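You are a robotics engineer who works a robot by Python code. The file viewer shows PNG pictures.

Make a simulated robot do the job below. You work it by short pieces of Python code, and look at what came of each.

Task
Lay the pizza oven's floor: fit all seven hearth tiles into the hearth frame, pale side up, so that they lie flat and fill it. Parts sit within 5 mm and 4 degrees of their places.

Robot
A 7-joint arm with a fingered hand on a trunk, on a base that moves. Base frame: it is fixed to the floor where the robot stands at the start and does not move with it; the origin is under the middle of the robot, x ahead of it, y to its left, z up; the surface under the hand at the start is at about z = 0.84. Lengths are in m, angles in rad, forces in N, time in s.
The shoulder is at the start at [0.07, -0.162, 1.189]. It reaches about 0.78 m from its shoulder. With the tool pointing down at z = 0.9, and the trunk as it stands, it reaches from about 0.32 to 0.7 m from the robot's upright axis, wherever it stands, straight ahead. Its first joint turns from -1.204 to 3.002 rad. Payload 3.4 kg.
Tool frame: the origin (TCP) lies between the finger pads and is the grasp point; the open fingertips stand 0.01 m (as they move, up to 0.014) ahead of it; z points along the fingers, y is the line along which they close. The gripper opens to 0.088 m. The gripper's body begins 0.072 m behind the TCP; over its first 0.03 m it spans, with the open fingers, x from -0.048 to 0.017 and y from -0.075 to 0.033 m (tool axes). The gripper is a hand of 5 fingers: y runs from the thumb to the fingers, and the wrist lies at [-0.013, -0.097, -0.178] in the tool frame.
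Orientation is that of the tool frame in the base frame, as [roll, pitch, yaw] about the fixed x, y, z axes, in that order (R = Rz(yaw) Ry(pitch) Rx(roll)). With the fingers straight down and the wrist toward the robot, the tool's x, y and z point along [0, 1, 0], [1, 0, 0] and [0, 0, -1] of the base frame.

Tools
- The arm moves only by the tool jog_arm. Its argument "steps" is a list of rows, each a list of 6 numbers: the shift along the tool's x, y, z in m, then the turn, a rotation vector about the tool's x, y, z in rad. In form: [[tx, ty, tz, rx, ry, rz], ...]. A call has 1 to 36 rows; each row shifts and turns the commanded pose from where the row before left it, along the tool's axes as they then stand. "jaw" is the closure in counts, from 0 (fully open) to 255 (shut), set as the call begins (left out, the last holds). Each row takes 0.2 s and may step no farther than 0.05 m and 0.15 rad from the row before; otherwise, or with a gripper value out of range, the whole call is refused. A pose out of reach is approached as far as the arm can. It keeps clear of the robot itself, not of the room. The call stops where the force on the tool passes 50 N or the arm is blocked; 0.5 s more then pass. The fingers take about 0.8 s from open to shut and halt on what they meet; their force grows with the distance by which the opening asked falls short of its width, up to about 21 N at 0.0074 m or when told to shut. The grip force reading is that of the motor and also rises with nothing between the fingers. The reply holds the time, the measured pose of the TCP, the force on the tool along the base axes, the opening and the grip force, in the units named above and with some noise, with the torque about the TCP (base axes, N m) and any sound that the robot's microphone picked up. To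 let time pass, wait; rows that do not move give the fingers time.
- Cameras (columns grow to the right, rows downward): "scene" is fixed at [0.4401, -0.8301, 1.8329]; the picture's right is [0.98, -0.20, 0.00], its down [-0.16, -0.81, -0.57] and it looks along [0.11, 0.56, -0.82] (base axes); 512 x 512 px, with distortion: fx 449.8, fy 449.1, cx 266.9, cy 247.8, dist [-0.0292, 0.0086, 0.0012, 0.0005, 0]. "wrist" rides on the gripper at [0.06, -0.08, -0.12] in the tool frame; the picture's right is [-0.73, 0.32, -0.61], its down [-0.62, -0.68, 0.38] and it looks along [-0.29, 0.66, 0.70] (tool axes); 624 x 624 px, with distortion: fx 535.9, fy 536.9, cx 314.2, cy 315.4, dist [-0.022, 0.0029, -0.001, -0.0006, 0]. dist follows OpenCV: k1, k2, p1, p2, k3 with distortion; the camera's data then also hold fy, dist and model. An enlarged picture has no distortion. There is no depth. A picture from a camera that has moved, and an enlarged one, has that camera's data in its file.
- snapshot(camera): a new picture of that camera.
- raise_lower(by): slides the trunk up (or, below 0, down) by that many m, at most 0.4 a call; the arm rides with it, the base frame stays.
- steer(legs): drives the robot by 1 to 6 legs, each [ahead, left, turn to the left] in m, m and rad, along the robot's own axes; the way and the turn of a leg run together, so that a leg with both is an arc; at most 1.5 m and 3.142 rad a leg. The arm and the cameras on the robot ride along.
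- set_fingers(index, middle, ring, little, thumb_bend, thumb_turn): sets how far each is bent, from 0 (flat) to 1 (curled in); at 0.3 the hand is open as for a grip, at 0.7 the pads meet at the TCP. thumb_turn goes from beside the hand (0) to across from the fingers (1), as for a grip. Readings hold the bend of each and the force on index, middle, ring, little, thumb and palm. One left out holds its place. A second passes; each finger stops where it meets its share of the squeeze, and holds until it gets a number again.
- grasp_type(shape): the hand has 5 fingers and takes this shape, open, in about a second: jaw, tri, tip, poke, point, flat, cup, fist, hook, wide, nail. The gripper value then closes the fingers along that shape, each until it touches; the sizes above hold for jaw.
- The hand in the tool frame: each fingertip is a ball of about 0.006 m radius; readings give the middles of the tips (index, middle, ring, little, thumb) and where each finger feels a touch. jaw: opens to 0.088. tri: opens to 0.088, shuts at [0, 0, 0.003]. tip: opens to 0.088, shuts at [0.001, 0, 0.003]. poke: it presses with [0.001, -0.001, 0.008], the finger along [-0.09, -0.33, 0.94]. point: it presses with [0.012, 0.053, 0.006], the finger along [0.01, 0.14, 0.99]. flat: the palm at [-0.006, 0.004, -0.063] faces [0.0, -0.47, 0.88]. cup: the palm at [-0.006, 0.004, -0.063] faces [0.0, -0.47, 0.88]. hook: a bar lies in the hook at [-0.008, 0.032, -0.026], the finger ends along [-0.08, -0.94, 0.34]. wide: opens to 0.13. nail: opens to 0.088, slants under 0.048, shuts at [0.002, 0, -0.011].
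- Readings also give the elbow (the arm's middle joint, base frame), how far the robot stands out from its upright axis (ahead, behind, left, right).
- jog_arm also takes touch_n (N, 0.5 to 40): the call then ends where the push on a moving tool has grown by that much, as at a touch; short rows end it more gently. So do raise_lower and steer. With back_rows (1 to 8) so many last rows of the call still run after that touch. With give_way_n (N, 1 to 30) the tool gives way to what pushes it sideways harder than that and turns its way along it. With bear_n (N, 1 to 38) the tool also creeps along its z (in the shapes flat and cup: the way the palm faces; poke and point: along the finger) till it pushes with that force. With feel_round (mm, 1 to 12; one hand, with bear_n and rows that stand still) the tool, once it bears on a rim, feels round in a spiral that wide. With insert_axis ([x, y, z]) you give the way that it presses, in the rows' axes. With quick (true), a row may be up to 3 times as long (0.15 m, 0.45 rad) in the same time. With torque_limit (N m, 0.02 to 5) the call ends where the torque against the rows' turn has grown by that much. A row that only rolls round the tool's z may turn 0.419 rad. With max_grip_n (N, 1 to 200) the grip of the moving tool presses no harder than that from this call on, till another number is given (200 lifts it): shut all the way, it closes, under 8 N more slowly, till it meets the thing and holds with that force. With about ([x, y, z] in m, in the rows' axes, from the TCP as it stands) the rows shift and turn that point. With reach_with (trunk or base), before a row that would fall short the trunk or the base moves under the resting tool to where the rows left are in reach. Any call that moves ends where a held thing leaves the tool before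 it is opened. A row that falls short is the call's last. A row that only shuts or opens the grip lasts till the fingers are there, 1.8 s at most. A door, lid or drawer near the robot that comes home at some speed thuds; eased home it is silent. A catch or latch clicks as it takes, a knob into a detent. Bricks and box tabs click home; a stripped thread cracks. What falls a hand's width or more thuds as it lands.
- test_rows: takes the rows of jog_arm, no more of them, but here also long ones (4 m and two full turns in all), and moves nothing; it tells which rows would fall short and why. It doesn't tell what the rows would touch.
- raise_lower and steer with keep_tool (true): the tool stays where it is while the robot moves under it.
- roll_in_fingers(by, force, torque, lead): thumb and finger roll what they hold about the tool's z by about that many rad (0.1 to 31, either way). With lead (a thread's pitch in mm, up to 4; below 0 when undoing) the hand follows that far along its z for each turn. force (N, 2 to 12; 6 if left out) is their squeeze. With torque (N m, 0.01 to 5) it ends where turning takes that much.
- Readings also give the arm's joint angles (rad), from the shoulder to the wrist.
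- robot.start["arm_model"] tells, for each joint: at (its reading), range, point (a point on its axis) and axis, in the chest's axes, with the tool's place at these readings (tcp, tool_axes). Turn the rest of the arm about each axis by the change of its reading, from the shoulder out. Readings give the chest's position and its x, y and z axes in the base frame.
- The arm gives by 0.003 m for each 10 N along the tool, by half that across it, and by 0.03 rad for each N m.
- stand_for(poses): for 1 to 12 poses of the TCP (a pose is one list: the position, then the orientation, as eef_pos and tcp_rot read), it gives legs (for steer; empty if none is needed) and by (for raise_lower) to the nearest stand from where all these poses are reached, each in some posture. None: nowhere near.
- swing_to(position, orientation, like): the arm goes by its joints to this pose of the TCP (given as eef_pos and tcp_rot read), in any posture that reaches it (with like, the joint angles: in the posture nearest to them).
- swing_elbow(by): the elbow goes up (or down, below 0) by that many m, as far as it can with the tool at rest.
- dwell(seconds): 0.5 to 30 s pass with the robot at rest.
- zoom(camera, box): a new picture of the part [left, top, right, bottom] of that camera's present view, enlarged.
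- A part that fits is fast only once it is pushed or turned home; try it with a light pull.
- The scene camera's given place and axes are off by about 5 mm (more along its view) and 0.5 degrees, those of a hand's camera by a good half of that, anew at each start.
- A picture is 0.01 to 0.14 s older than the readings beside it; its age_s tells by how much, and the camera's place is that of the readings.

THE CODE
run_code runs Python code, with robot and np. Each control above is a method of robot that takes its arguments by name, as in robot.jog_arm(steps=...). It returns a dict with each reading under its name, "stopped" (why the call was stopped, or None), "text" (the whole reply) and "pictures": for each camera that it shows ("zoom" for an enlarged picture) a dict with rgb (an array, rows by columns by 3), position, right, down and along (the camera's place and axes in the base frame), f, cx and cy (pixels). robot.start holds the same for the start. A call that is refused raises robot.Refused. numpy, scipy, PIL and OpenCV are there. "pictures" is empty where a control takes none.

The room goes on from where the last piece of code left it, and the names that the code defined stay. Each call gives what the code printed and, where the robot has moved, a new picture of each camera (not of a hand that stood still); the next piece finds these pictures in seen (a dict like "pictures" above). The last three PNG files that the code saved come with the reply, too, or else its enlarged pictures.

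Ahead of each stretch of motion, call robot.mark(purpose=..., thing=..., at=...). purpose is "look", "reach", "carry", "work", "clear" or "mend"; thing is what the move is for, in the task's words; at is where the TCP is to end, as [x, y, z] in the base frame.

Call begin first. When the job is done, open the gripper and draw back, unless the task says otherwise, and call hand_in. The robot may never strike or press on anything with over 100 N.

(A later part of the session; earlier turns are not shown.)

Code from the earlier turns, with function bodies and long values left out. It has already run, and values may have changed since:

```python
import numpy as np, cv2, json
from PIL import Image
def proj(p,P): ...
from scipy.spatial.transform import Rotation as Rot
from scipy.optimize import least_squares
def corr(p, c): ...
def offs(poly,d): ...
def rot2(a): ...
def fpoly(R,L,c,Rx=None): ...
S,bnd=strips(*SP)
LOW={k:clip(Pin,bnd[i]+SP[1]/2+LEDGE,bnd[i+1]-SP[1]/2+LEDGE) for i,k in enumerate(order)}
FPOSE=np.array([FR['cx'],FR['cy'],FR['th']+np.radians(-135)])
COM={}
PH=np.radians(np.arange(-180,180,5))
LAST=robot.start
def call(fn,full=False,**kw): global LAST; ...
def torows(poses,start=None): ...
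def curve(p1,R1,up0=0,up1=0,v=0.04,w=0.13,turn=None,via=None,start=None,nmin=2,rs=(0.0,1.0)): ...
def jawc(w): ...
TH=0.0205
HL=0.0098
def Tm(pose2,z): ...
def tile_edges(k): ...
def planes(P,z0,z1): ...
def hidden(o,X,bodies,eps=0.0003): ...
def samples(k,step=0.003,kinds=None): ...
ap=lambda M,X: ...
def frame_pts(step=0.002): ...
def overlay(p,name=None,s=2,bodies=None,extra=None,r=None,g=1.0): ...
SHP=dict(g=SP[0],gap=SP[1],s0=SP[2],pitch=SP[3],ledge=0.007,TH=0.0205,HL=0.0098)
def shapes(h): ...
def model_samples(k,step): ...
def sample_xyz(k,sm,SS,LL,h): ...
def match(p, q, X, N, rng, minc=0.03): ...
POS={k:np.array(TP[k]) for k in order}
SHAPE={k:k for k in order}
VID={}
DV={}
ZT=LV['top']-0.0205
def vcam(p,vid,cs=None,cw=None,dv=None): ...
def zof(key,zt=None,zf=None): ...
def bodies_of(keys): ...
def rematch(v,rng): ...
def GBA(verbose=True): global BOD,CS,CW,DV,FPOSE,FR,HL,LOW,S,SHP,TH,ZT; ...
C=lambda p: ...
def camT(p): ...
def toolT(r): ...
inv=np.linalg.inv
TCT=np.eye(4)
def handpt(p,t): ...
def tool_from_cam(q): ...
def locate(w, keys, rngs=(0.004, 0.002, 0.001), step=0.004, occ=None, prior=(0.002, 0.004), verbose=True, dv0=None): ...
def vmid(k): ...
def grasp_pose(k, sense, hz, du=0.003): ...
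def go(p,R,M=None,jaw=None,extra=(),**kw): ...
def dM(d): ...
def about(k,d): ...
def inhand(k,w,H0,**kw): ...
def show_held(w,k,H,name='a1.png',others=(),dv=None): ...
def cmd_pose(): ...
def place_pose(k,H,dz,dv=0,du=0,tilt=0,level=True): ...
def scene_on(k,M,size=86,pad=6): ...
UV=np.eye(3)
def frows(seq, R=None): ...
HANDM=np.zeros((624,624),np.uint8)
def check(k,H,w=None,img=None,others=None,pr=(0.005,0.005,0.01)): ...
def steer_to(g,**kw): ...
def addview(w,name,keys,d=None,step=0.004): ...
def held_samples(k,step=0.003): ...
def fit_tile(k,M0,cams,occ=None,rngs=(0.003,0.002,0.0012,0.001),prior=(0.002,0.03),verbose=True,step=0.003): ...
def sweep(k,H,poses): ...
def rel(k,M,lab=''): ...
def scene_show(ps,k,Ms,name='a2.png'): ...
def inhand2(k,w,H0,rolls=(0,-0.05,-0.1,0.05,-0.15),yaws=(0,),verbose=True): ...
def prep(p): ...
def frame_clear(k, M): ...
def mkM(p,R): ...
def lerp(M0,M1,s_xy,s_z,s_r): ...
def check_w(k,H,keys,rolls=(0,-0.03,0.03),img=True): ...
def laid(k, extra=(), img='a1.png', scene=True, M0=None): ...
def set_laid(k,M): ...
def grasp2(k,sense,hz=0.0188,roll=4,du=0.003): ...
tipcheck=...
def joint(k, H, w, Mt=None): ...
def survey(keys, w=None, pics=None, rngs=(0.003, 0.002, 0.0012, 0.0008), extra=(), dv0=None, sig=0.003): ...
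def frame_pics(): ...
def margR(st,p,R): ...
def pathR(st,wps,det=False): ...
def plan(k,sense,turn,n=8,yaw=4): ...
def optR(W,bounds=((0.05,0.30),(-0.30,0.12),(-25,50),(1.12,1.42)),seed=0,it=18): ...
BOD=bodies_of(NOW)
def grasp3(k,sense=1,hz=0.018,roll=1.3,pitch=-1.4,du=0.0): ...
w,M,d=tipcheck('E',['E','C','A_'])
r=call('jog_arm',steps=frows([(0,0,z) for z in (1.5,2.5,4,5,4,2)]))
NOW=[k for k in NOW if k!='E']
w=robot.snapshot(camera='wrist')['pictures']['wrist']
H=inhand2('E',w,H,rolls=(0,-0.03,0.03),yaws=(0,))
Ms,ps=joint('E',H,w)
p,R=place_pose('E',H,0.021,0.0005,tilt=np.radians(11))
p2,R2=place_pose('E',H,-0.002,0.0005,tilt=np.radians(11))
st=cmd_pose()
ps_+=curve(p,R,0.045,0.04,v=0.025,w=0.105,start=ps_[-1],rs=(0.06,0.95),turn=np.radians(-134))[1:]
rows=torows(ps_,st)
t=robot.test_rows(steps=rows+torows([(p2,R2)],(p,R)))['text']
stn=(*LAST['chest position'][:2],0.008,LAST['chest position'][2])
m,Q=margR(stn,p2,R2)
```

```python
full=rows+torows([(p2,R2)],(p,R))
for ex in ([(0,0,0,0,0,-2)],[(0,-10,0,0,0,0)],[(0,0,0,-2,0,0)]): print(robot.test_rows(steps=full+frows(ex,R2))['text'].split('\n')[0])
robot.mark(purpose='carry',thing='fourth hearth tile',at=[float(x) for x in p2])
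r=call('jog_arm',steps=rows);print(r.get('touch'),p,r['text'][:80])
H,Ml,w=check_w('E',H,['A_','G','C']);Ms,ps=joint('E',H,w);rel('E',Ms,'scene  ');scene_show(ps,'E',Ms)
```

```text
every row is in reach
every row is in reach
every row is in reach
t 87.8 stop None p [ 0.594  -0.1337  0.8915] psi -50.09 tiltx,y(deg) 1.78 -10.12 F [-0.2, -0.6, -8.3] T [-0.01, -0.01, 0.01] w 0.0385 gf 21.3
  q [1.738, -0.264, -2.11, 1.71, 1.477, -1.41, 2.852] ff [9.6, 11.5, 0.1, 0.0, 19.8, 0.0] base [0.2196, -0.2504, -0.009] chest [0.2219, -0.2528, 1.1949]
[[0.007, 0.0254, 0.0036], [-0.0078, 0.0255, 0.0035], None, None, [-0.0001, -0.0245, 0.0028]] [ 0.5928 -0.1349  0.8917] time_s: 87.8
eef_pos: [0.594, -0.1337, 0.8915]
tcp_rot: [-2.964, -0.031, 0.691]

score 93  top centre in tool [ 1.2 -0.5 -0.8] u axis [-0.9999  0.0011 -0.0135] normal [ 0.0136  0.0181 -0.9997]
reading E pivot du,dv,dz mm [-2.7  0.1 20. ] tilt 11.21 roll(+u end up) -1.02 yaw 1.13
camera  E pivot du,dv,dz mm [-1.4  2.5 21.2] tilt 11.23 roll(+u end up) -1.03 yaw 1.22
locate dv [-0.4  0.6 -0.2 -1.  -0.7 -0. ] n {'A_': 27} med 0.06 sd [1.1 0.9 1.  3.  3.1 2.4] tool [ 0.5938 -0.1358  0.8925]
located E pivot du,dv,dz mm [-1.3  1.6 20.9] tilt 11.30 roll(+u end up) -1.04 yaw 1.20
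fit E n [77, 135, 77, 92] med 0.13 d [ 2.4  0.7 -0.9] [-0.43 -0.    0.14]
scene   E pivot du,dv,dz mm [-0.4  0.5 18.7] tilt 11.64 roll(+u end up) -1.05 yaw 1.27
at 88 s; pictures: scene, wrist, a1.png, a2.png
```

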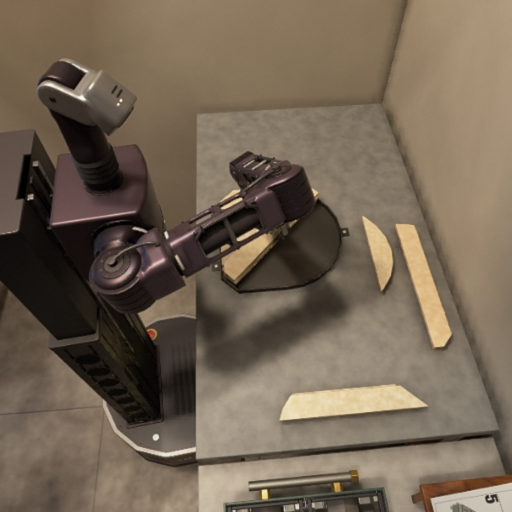

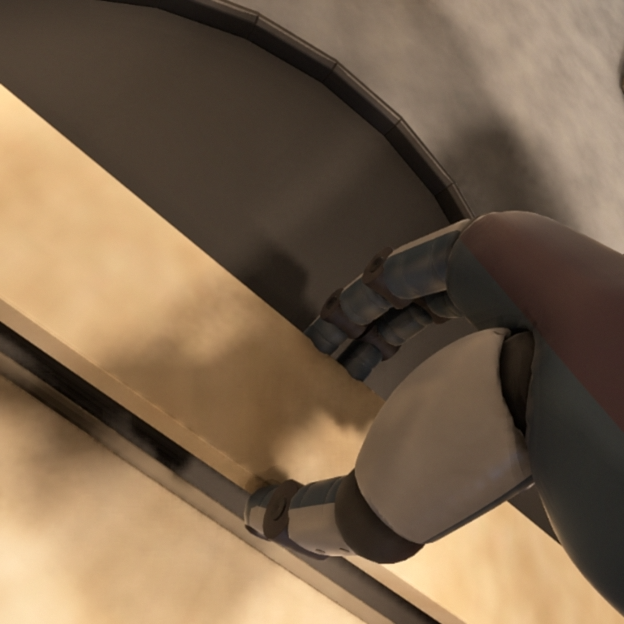

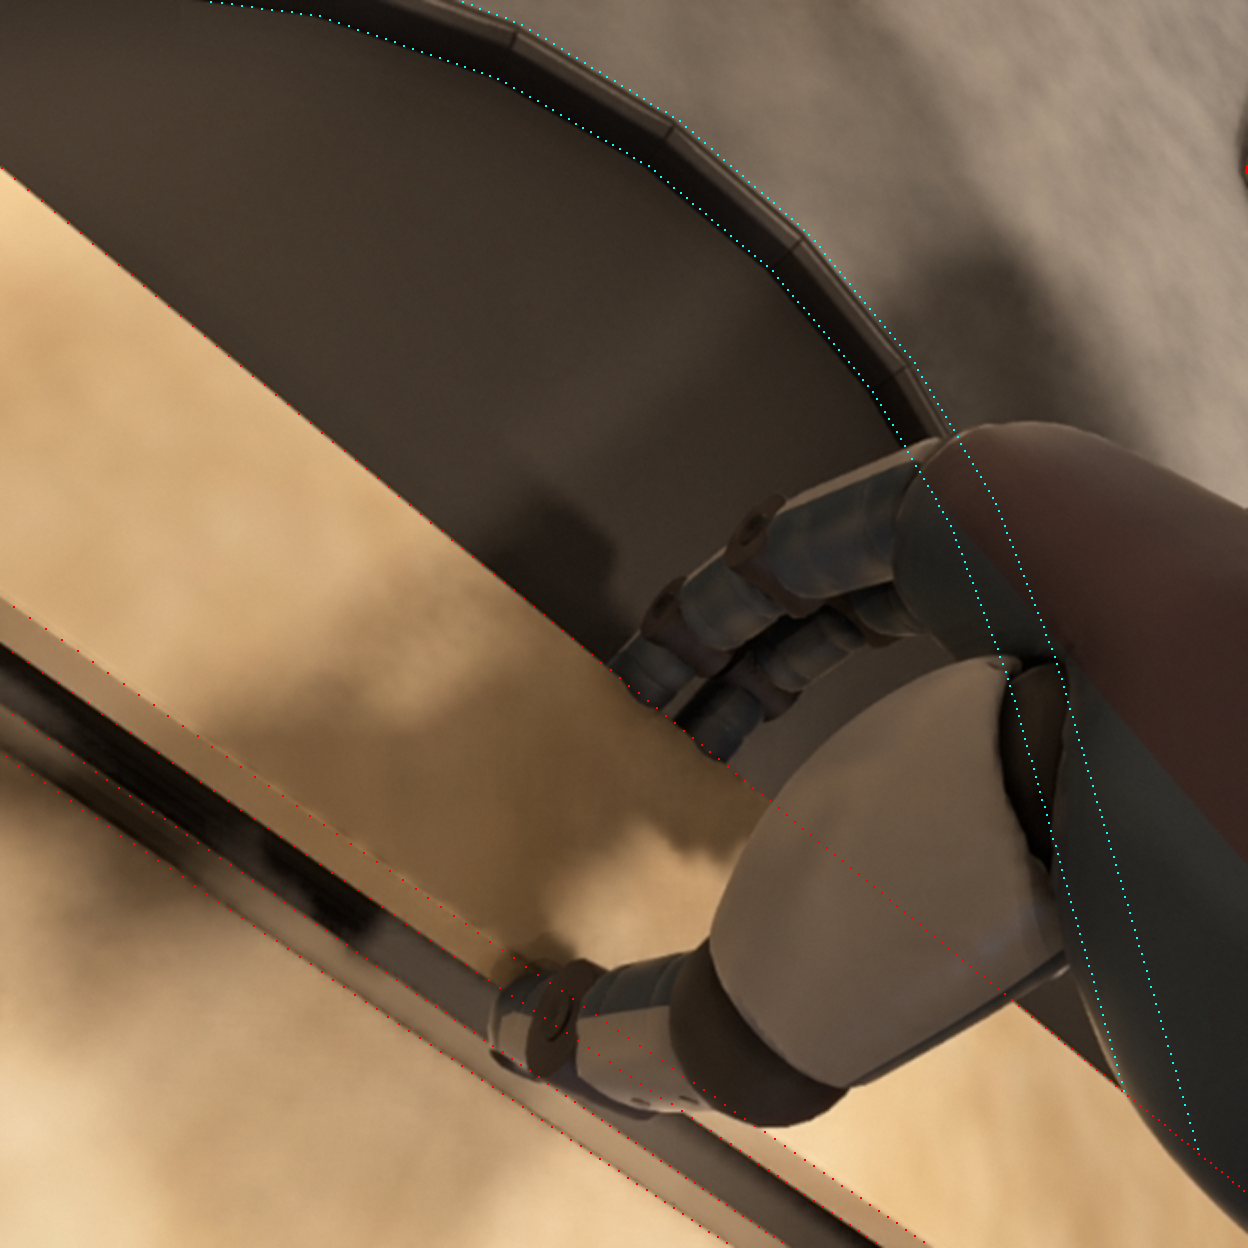

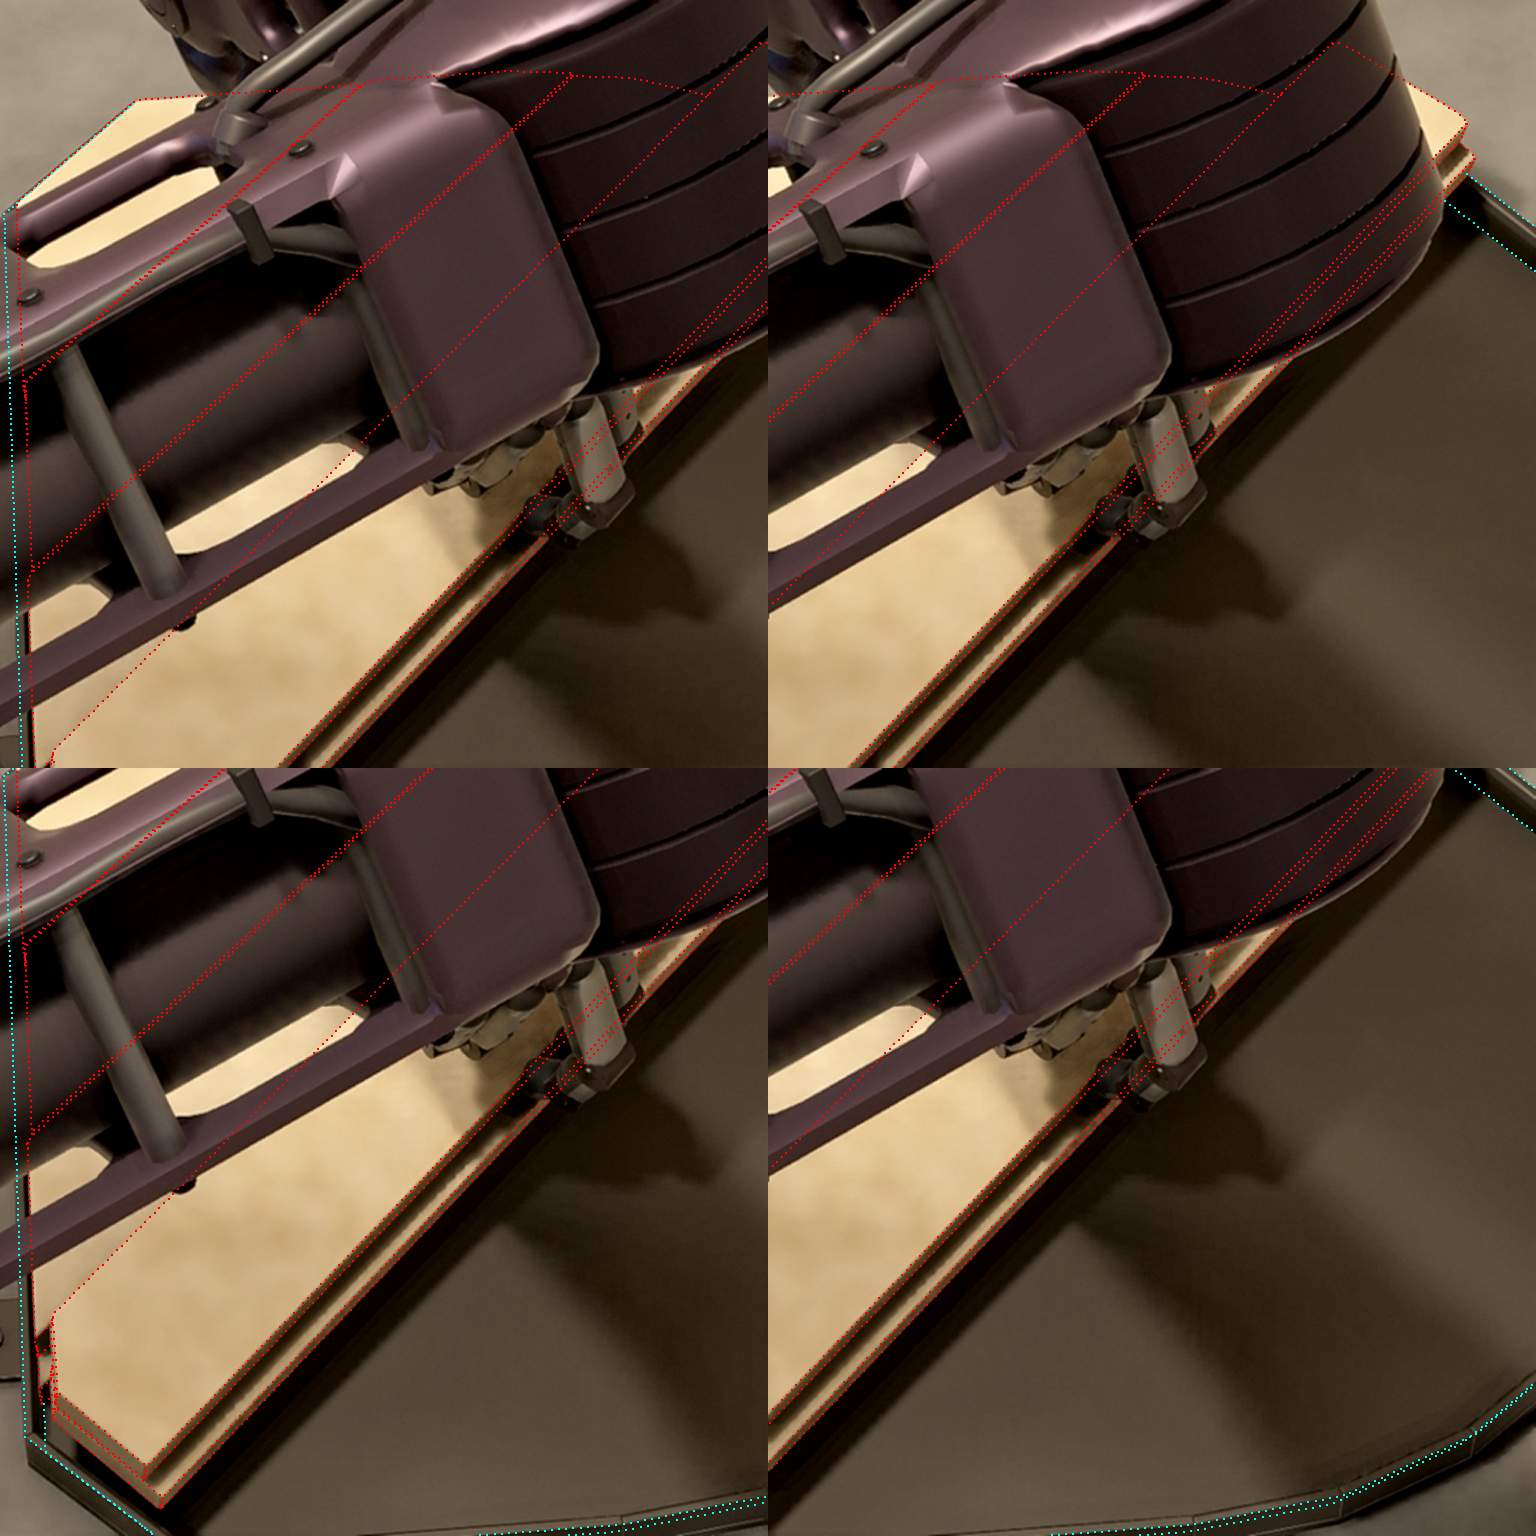

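```python
def rim_samples(step=0.004):
    pf=fpoly(FR['R'],FR['L'],FR['c'],FR['Rx']);X=[];N=[];K=[]
    for kind,(P,z) in enumerate(((offs(pf,FR['w']),FR['zt']),(pf,FR['zf']))):
        P=P@rot2(FR['th']).T+[FR['cx'],FR['cy']]
        for a,b in zip(P,np.roll(P,-1,0)):
            L=np.linalg.norm(b-a);n=int(L/step);e=(b-a)/L;nn=np.array([-e[1],e[0],0])
            for t in (np.arange(n)+.5)/n: X.append(np.r_[a+(b-a)*t,z]);N.append(nn);K.append(kind)
    X,N,K=np.array(X),np.array(N),np.array(K);N*=np.sign(((X[:,:2]-[FR['cx'],FR['cy']])*N[:,:2]).sum(1))[:,None];return X,N,K
def rim_match(w,q,bodies,rng):
    X,N,K=rim_samples();a=w['rgb'].astype(np.float32).mean(2)
    p=dict(w,L=cv2.GaussianBlur(np.sqrt(a/190),(0,0),0.7),Tc=(HANDM==0)&~prep(w)['Tc'] if False else (HANDM==0),L3=1,fix=1)
    far=((X-q['position'])*N).sum(1)>0.3*np.linalg.norm(X-q['position'],axis=1);vis=far&~hidden(q['position'],X,bodies,eps=-0.002)
    Nn=np.where(K[:,None]==0,-N,N)[vis];ok,uv,n,sc=match(p,q,X[vis],Nn,rng,minc=0.012);return X[vis][ok],uv[ok],n[ok],sc[ok]
CAMT=lambda: camT(corr(dict(position=TCT[:3,3],right=TCT[:3,0],down=TCT[:3,1],along=TCT[:3,2]),CW))
def asq(w,Tc): return dict(w,position=Tc[:3,3],right=Tc[:3,0],down=Tc[:3,1],along=Tc[:3,2])
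def fuse(k,H0,rest,rngs=(0.003,0.002,0.0012,0.001),img=True,w=None):
    w=w or robot.snapshot(camera='wrist')['pictures']['wrist'];prep(w);CT=CAMT()
    Ma,Mb=toolT(LAST),camT(w)@inv(TCT);Mt0=mkM(*lerp(Ma,Mb,.5,.5,.5));H0=inhand2(k,w,H0,rolls=(0,-0.02,0.02),verbose=False)
    ps=scene_on(k,Mt0@H0);qs=[C(p_) for p_ in ps];B=bodies_of([x for x in NOW if SHAPE[x]!=k]);X0,N0=held_samples(k);x=np.zeros(12)
    def st(x): Mt=Mt0@dM(x[:6]);return Mt,Mt@H0@about(k,x[6:])
    for rng in rngs:
        Mt,M=st(x);q=asq(w,Mt@CT);Bh=dict(B,**{k:M});X=ap(M,X0);N=N0@M[:3,:3].T;hm=[]
        for p_,q_ in [(w,q)]+list(zip(ps,qs)):
            vis=~hidden(q_['position'],X,Bh);vis&=(X0[:,2]>TH-1e-4)|(np.abs(X0[:,2]-HL)<1e-5)|(((q_['position']-X)*N).sum(1)>0.25*np.linalg.norm(q_['position']-X,axis=1))
            ok,uv,n,sc=match(p_,q_,X[vis],N[vis],min(rng,0.0012) if p_ is w else rng,minc=0.015);hm.append((None if p_ is w else q_,X0[vis][ok],uv[ok],n[ok],sc[ok]))
        fm=[rim_match(w,q,Bh,rng)]
        for key in rest:
            kk=SHAPE[key];Xs,Ns=sample_xyz(kk,model_samples(kk,0.003),S,LOW,SHP);Xs=ap(B[kk],Xs);Ns=Ns@B[kk][:3,:3].T;vis=~hidden(q['position'],Xs,Bh)
            if vis.any(): ok,uv,n,sc=match(w,q,Xs[vis],Ns[vis],rng);fm.append((Xs[vis][ok],uv[ok],n[ok],sc[ok]))
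        def res(x):
            Mt,M=st(x);q=asq(w,Mt@CT);r=[x[:3]/0.0008,x[3:6]/0.002,x[6:9]/0.002,x[9:]/0.02]
            for q_,Xl,uv,n,sc in hm: r.append(((proj(q_ or q,ap(M,Xl))-uv)*n).sum(1)/sc/(0.0006 if q_ is None else 0.0009))
            for Xw,uv,n,sc in fm: r.append(((proj(q,Xw)-uv)*n).sum(1)/sc/0.0009)
            return np.concatenate(r)
        I=lambda z:np.arange(len(z))<12
        s=least_squares(res,x,x_scale=1e-3,loss=lambda z:np.array([np.where(I(z),z,np.log1p(z)),np.where(I(z),1,1/(1+z)),np.where(I(z),0,-1/(1+z)**2)]),f_scale=0.6);x=s.x
    Mt,M=st(x);H=inv(Mt)@M;print('n held',[len(m[1]) for m in hm],'fixed',[len(m[0]) for m in fm],'med',round(float(np.median(np.abs(s.fun))),2),'x',np.round(x*1000,1))
    print(' top centre in tool',np.round(ap(H,np.r_[COM[k][0],vmid(k),TH])*1000,1),'tool-reading',np.round(UV.T@(Mt[:3,3]-Ma[:3,3])*1000,1),'cmd-tool',np.round(UV.T@(cmd_pose()[0]-Mt[:3,3])*1000,1));rel(k,M,'FUSED')
    if img:
        dv=inv(camT(corr(w,CW)))@Mt@CT;show_held(w,k,H,others=NOW,dv=np.r_[dv[:3,3],Rot.from_matrix(dv[:3,:3]).as_rotvec()]);scene_show(ps,k,M)
    return H,Mt,M
H,Mt,Mf=fuse('E',H,['A_'],img=False)
```

```text
n held [93, 77, 136, 78, 92] fixed [77, 33] med 0.1 x [-0.9  0.1 -0.8 -1.8 -1.  -0.1  1.7  0.  -0.  -4.6  0.9  0.8]
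 top centre in tool [-0.5 -0.4 -0.6] tool-reading [1.6 1.4 1.4] cmd-tool [-0.8 -0.7 -0.5]
FUSED E pivot du,dv,dz mm [ 0.5  1.6 21.1] tilt 11.28 roll(+u end up) -1.11 yaw 1.25
at 88 s; pictures: scene, wrist, 250_zoom.png, 251_zoom.png, 252_zoom.png
```

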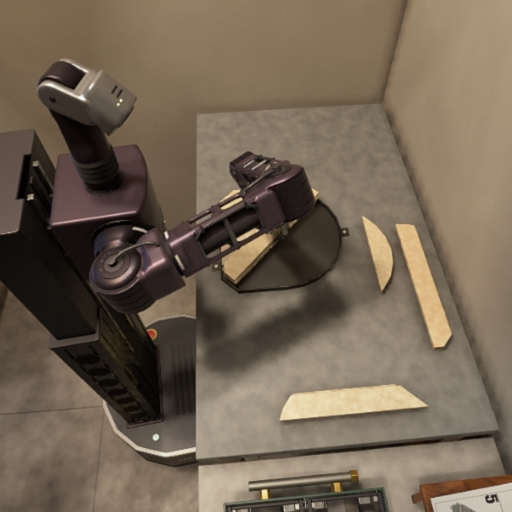

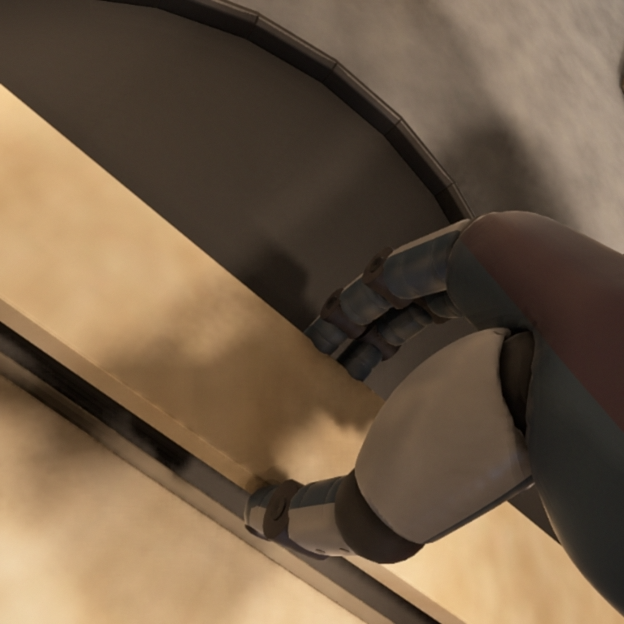

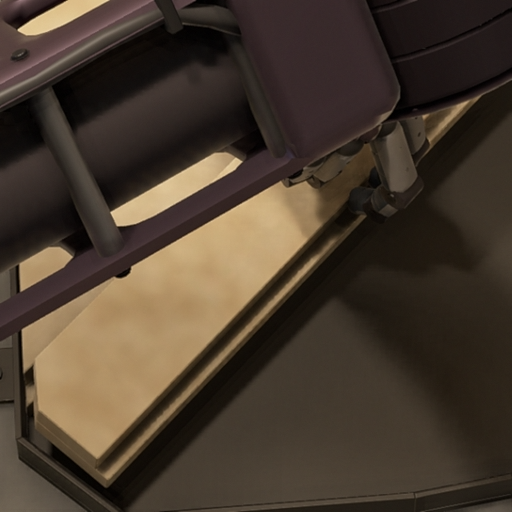

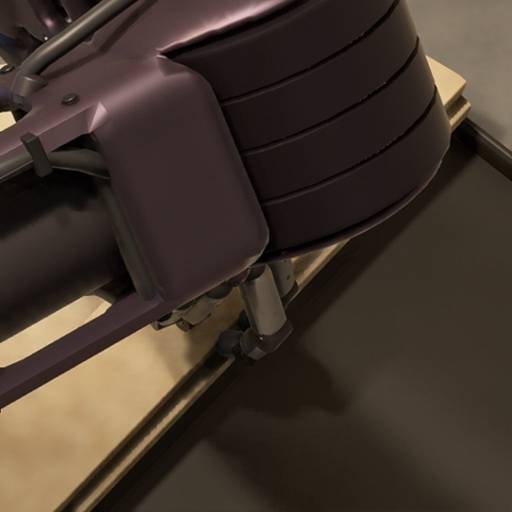

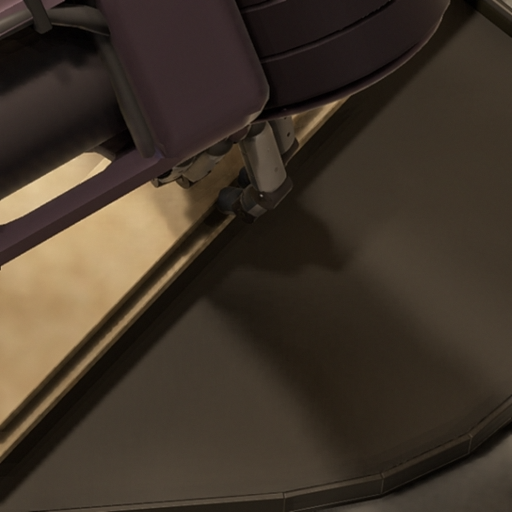

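```python
def lower_rows(k,H,Mt,dv,du=0.0,tilt=11,yaw=0.0,zs=(18,15.5,13.5,11,8,5.5,3.5,2,1,0,-1,-2,-3),fr=(0.4,0.85,1),lagc=0.6):
    Mrel=inv(Tm(FPOSE,FR['zf']))@Mt@H;z0=ap(Mrel,np.r_[COM[k][0],LOW[k][:,1].max(),0])[2]
    Hy=H@about(k,np.array([0,0,0,0,0,-np.radians(yaw)]));M1=mkM(*place_pose(k,Hy,z0,dv,du,tilt=np.radians(tilt)));lag=(cmd_pose()[0]-Mt[:3,3])*[lagc,lagc,0];pl=[]
    for i,z in enumerate(zs):
        f=fr[min(i,len(fr)-1)];p,R=lerp(Mt,M1,f,f,f);pl.append((p-lag*f+[0,0,z/1000-z0],R))
    print('shift',np.round(UV.T@(M1[:3,3]-Mt[:3,3]-lag)*1000,1));return torows(pl,(Mt[:3,3],Mt[:3,:3]))
rows=lower_rows('E',H,Mt,0.0005,yaw=0.15);t=robot.test_rows(steps=rows)['text'];print(t)
if t.startswith('every'):
    r=call('jog_arm',steps=rows,touch_n=4);print(r.get('touch'))
    H,Mt,Mf=fuse('E',H,['A_'])
```

```text
shift [-1.1 -0.8 -0.1]
every row is in reach
fingertips at the last pose, as now bent (base frame): [[0.616, -0.15, 0.86], [0.605, -0.16, 0.86], [0.581, -0.151, 0.922], [0.573, -0.157, 0.927], [0.577, -0.112, 0.87]]
t 90.8 stop stopped in row 13: the force on the tool changed by as much as was asked; the commanded pose now lies on the row's line, as far along as the tool got p [ 0.5933 -0.132   0.8708] psi -51.47 tiltx,y(deg) 0.52 -9.61 F [0.3, 0.5, -6.2] T [0.01, -0.01, -0.07] w 0.0382 gf 21.1
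  q [1.681, -0.293, -2.142, 1.642, 1.471, -1.414, 2.841] ff [10.2, 11.5, 0.0, 0.0, 20.4, 0.0] base [0.2196, -0.2504, -0.009] chest [0.2217, -0.2526, 1.1948]
[[0.007, 0.0251, 0.0024], [-0.0069, 0.026, 0.0044], None, None, [-0.0005, -0.0252, 0.0031]]
n held [106, 108, 155, 116, 111] fixed [62, 29] med 0.09 x [-0.1  0.6 -1.7 -3.  -0.5 -0.5  0.   0.1 -0.2 -1.6 -0.6 -0.3]
 top centre in tool [-0.5 -0.5 -0.4] tool-reading [0.7 1.4 1.3] cmd-tool [-0.6 -0.1 -0.5]
FUSED E pivot du,dv,dz mm [0.4 0.2 0.6] tilt 10.33 roll(+u end up) 0.06 yaw -0.51
at 91 s; pictures: scene, wrist, a1.png, a2.png
```

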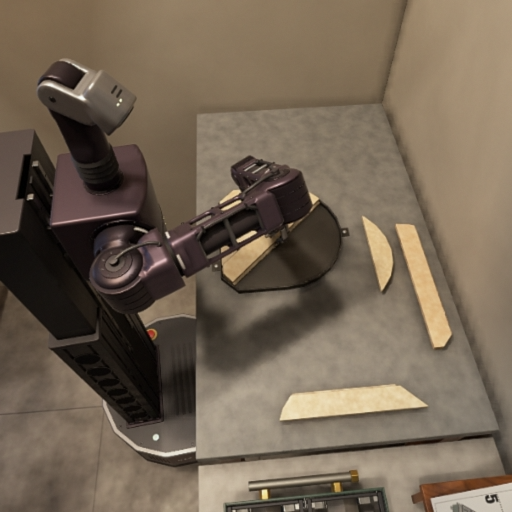

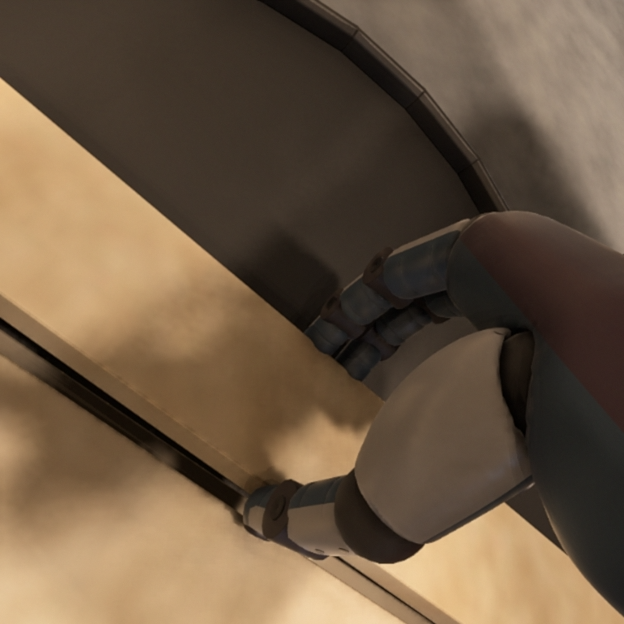

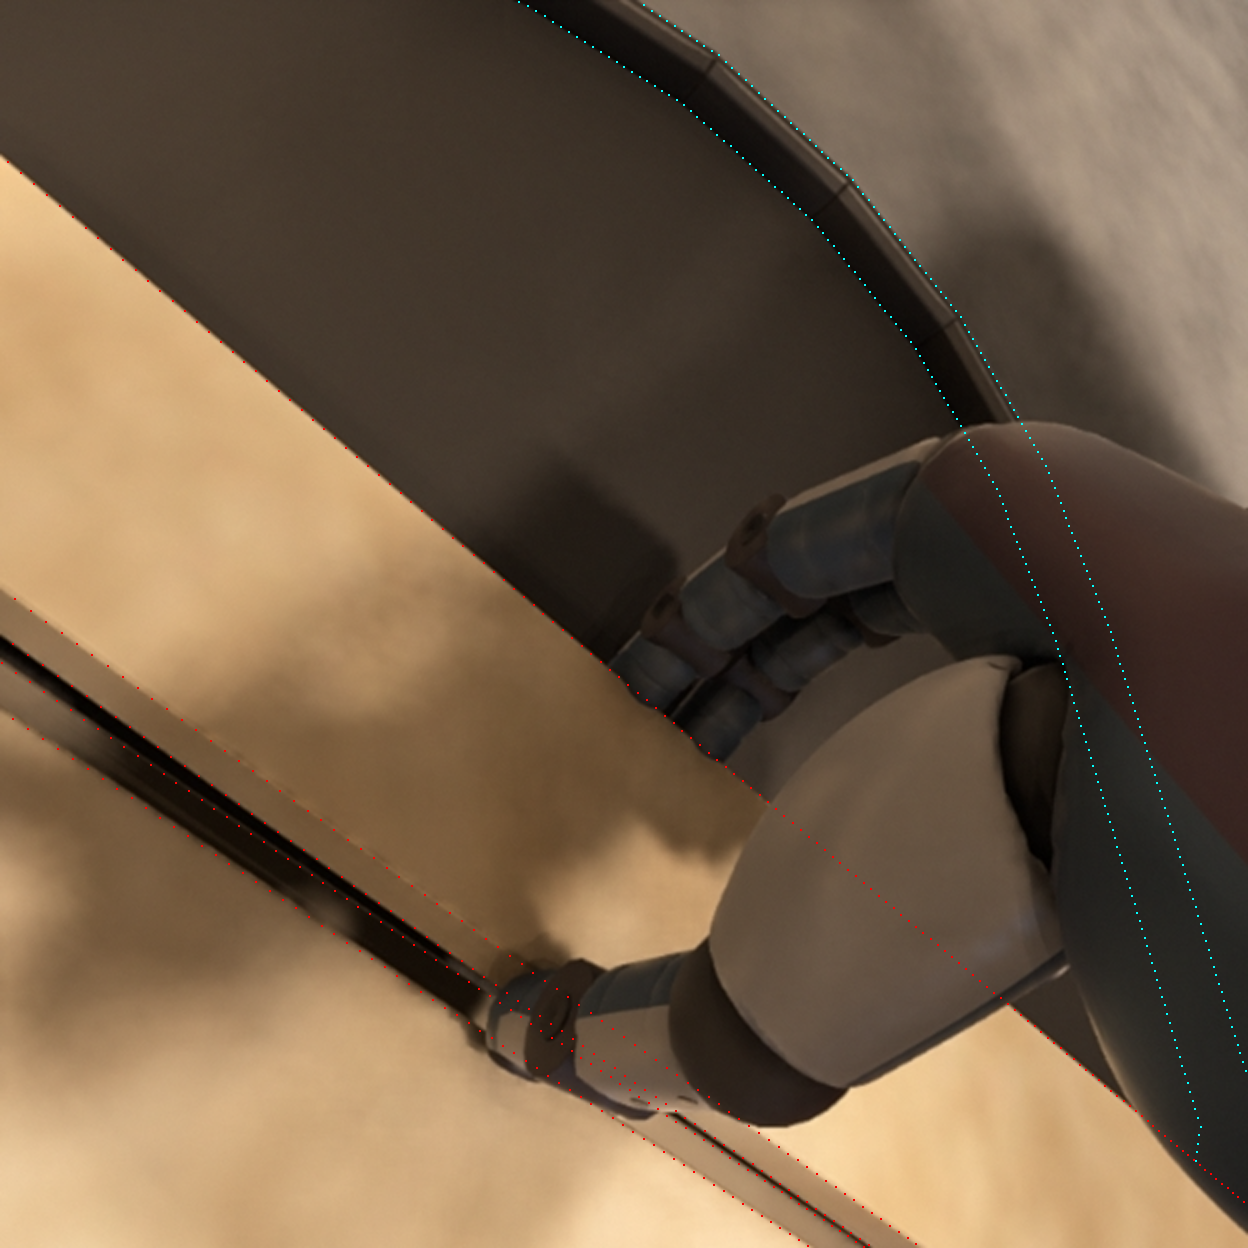

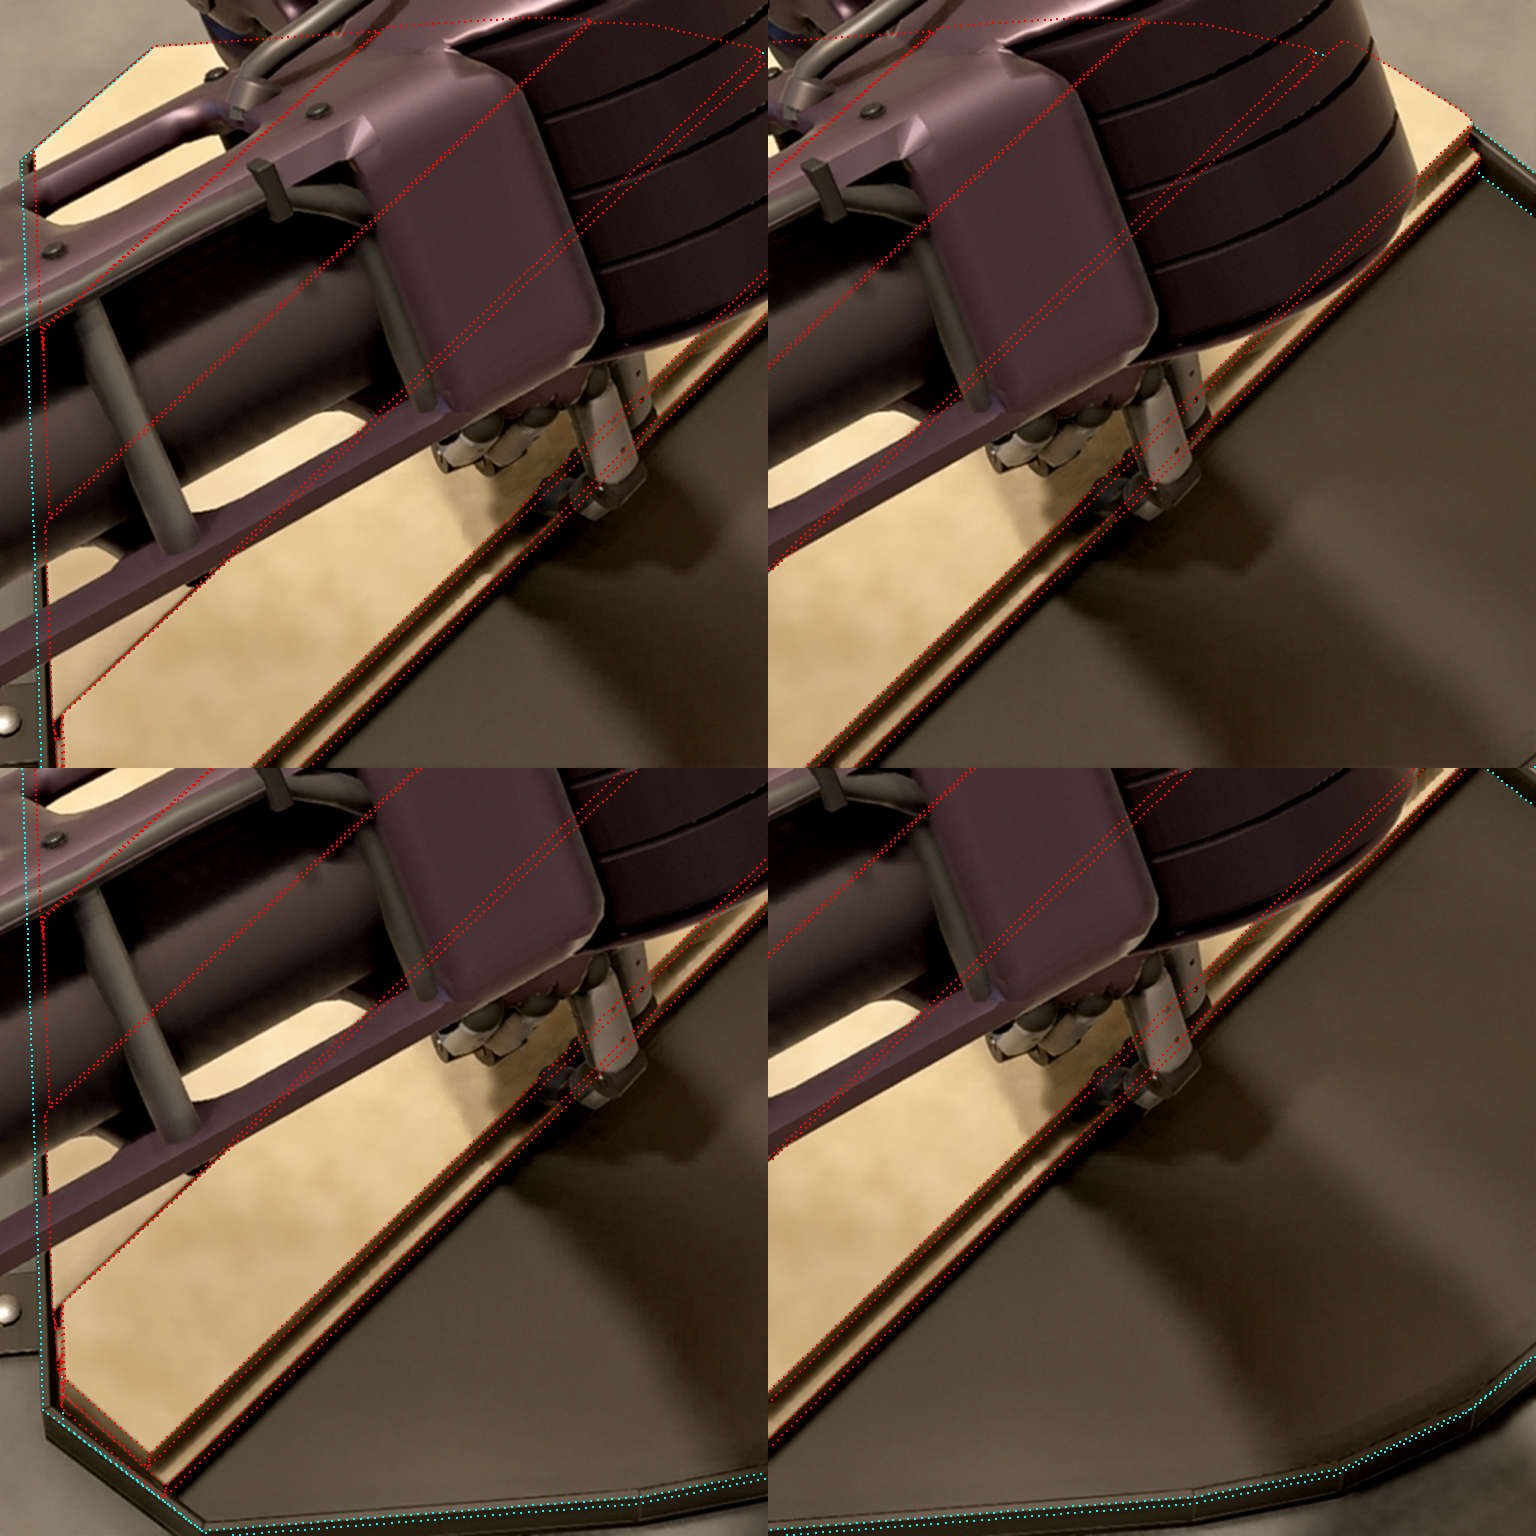

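```python
robot.mark(purpose='clear',thing='fourth hearth tile',at=[0.593,-0.132,0.92])
r=call('jog_arm',steps=[[0]*6],jaw=jawc(0.057));print(r['fingertips'])
print(ap(inv(Tm(FPOSE,FR['zf']))@Mt,np.array(r['fingertips']))[[0,1,4]]*1000,S['E'][:,1].max())
set_laid('E',Tm(FPOSE,FR['zf'])@dM(np.array([0.0003,0.0005,0,0,0,-0.005])))
w=robot.snapshot(camera='wrist')['pictures']['wrist'];pics=frame_pics();d=survey(['E_'],w,pics,extra=['A_'])
def show_all(w,d,pics):
    global BOD
    DV['show']=d;VID[id(w)]='show';BOD=bodies_of(NOW);overlay(w,'a1.png');VID.pop(id(w));DV.pop('show')
    Image.fromarray(np.vstack([np.hstack([overlay(pics[j+i],None,s=1.5,g=0.7) for i in(0,2)]) for j in(0,1)])).save('a2.png')
show_all(w,d,pics)
```

```text
t 92.2 stop None p [ 0.5931 -0.132   0.8705] psi -51.44 tiltx,y(deg) 0.69 -9.78 F [1.3, 0.5, 0.5] T [0.0, -0.01, 0.01] w 0.0575 gf 0.0
  q [1.677, -0.293, -2.142, 1.641, 1.468, -1.412, 2.841] ff [0.1, 0.0, 0.1, 0.1, 0.1, 0.0] base [0.2196, -0.2504, -0.009] chest [0.2205, -0.253, 1.1931]
[[0.0067, 0.034, 0.0032], [-0.0069, 0.0346, 0.0039], [-0.0201, -0.0061, -0.0476], [-0.0301, -0.0069, -0.0533], [-0.0003, -0.0351, 0.0031]]
[[ 12.2498  17.7433  16.7958]
 [ 25.8441  18.184   15.8955]
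 [ 19.1662 -50.4073  28.2623]] 0.004513557293967329
dv [ 0.3 -0.1 -0.6  1.3  0.9  1.1] med 0.15 {'E_': 434, 'A_': 65}
laid E pivot du,dv,dz mm [-0.1  0.7  0. ] tilt -0.00 roll(+u end up) 0.00 yaw -0.55
at 92 s; pictures: scene, wrist, a1.png, a2.png
```

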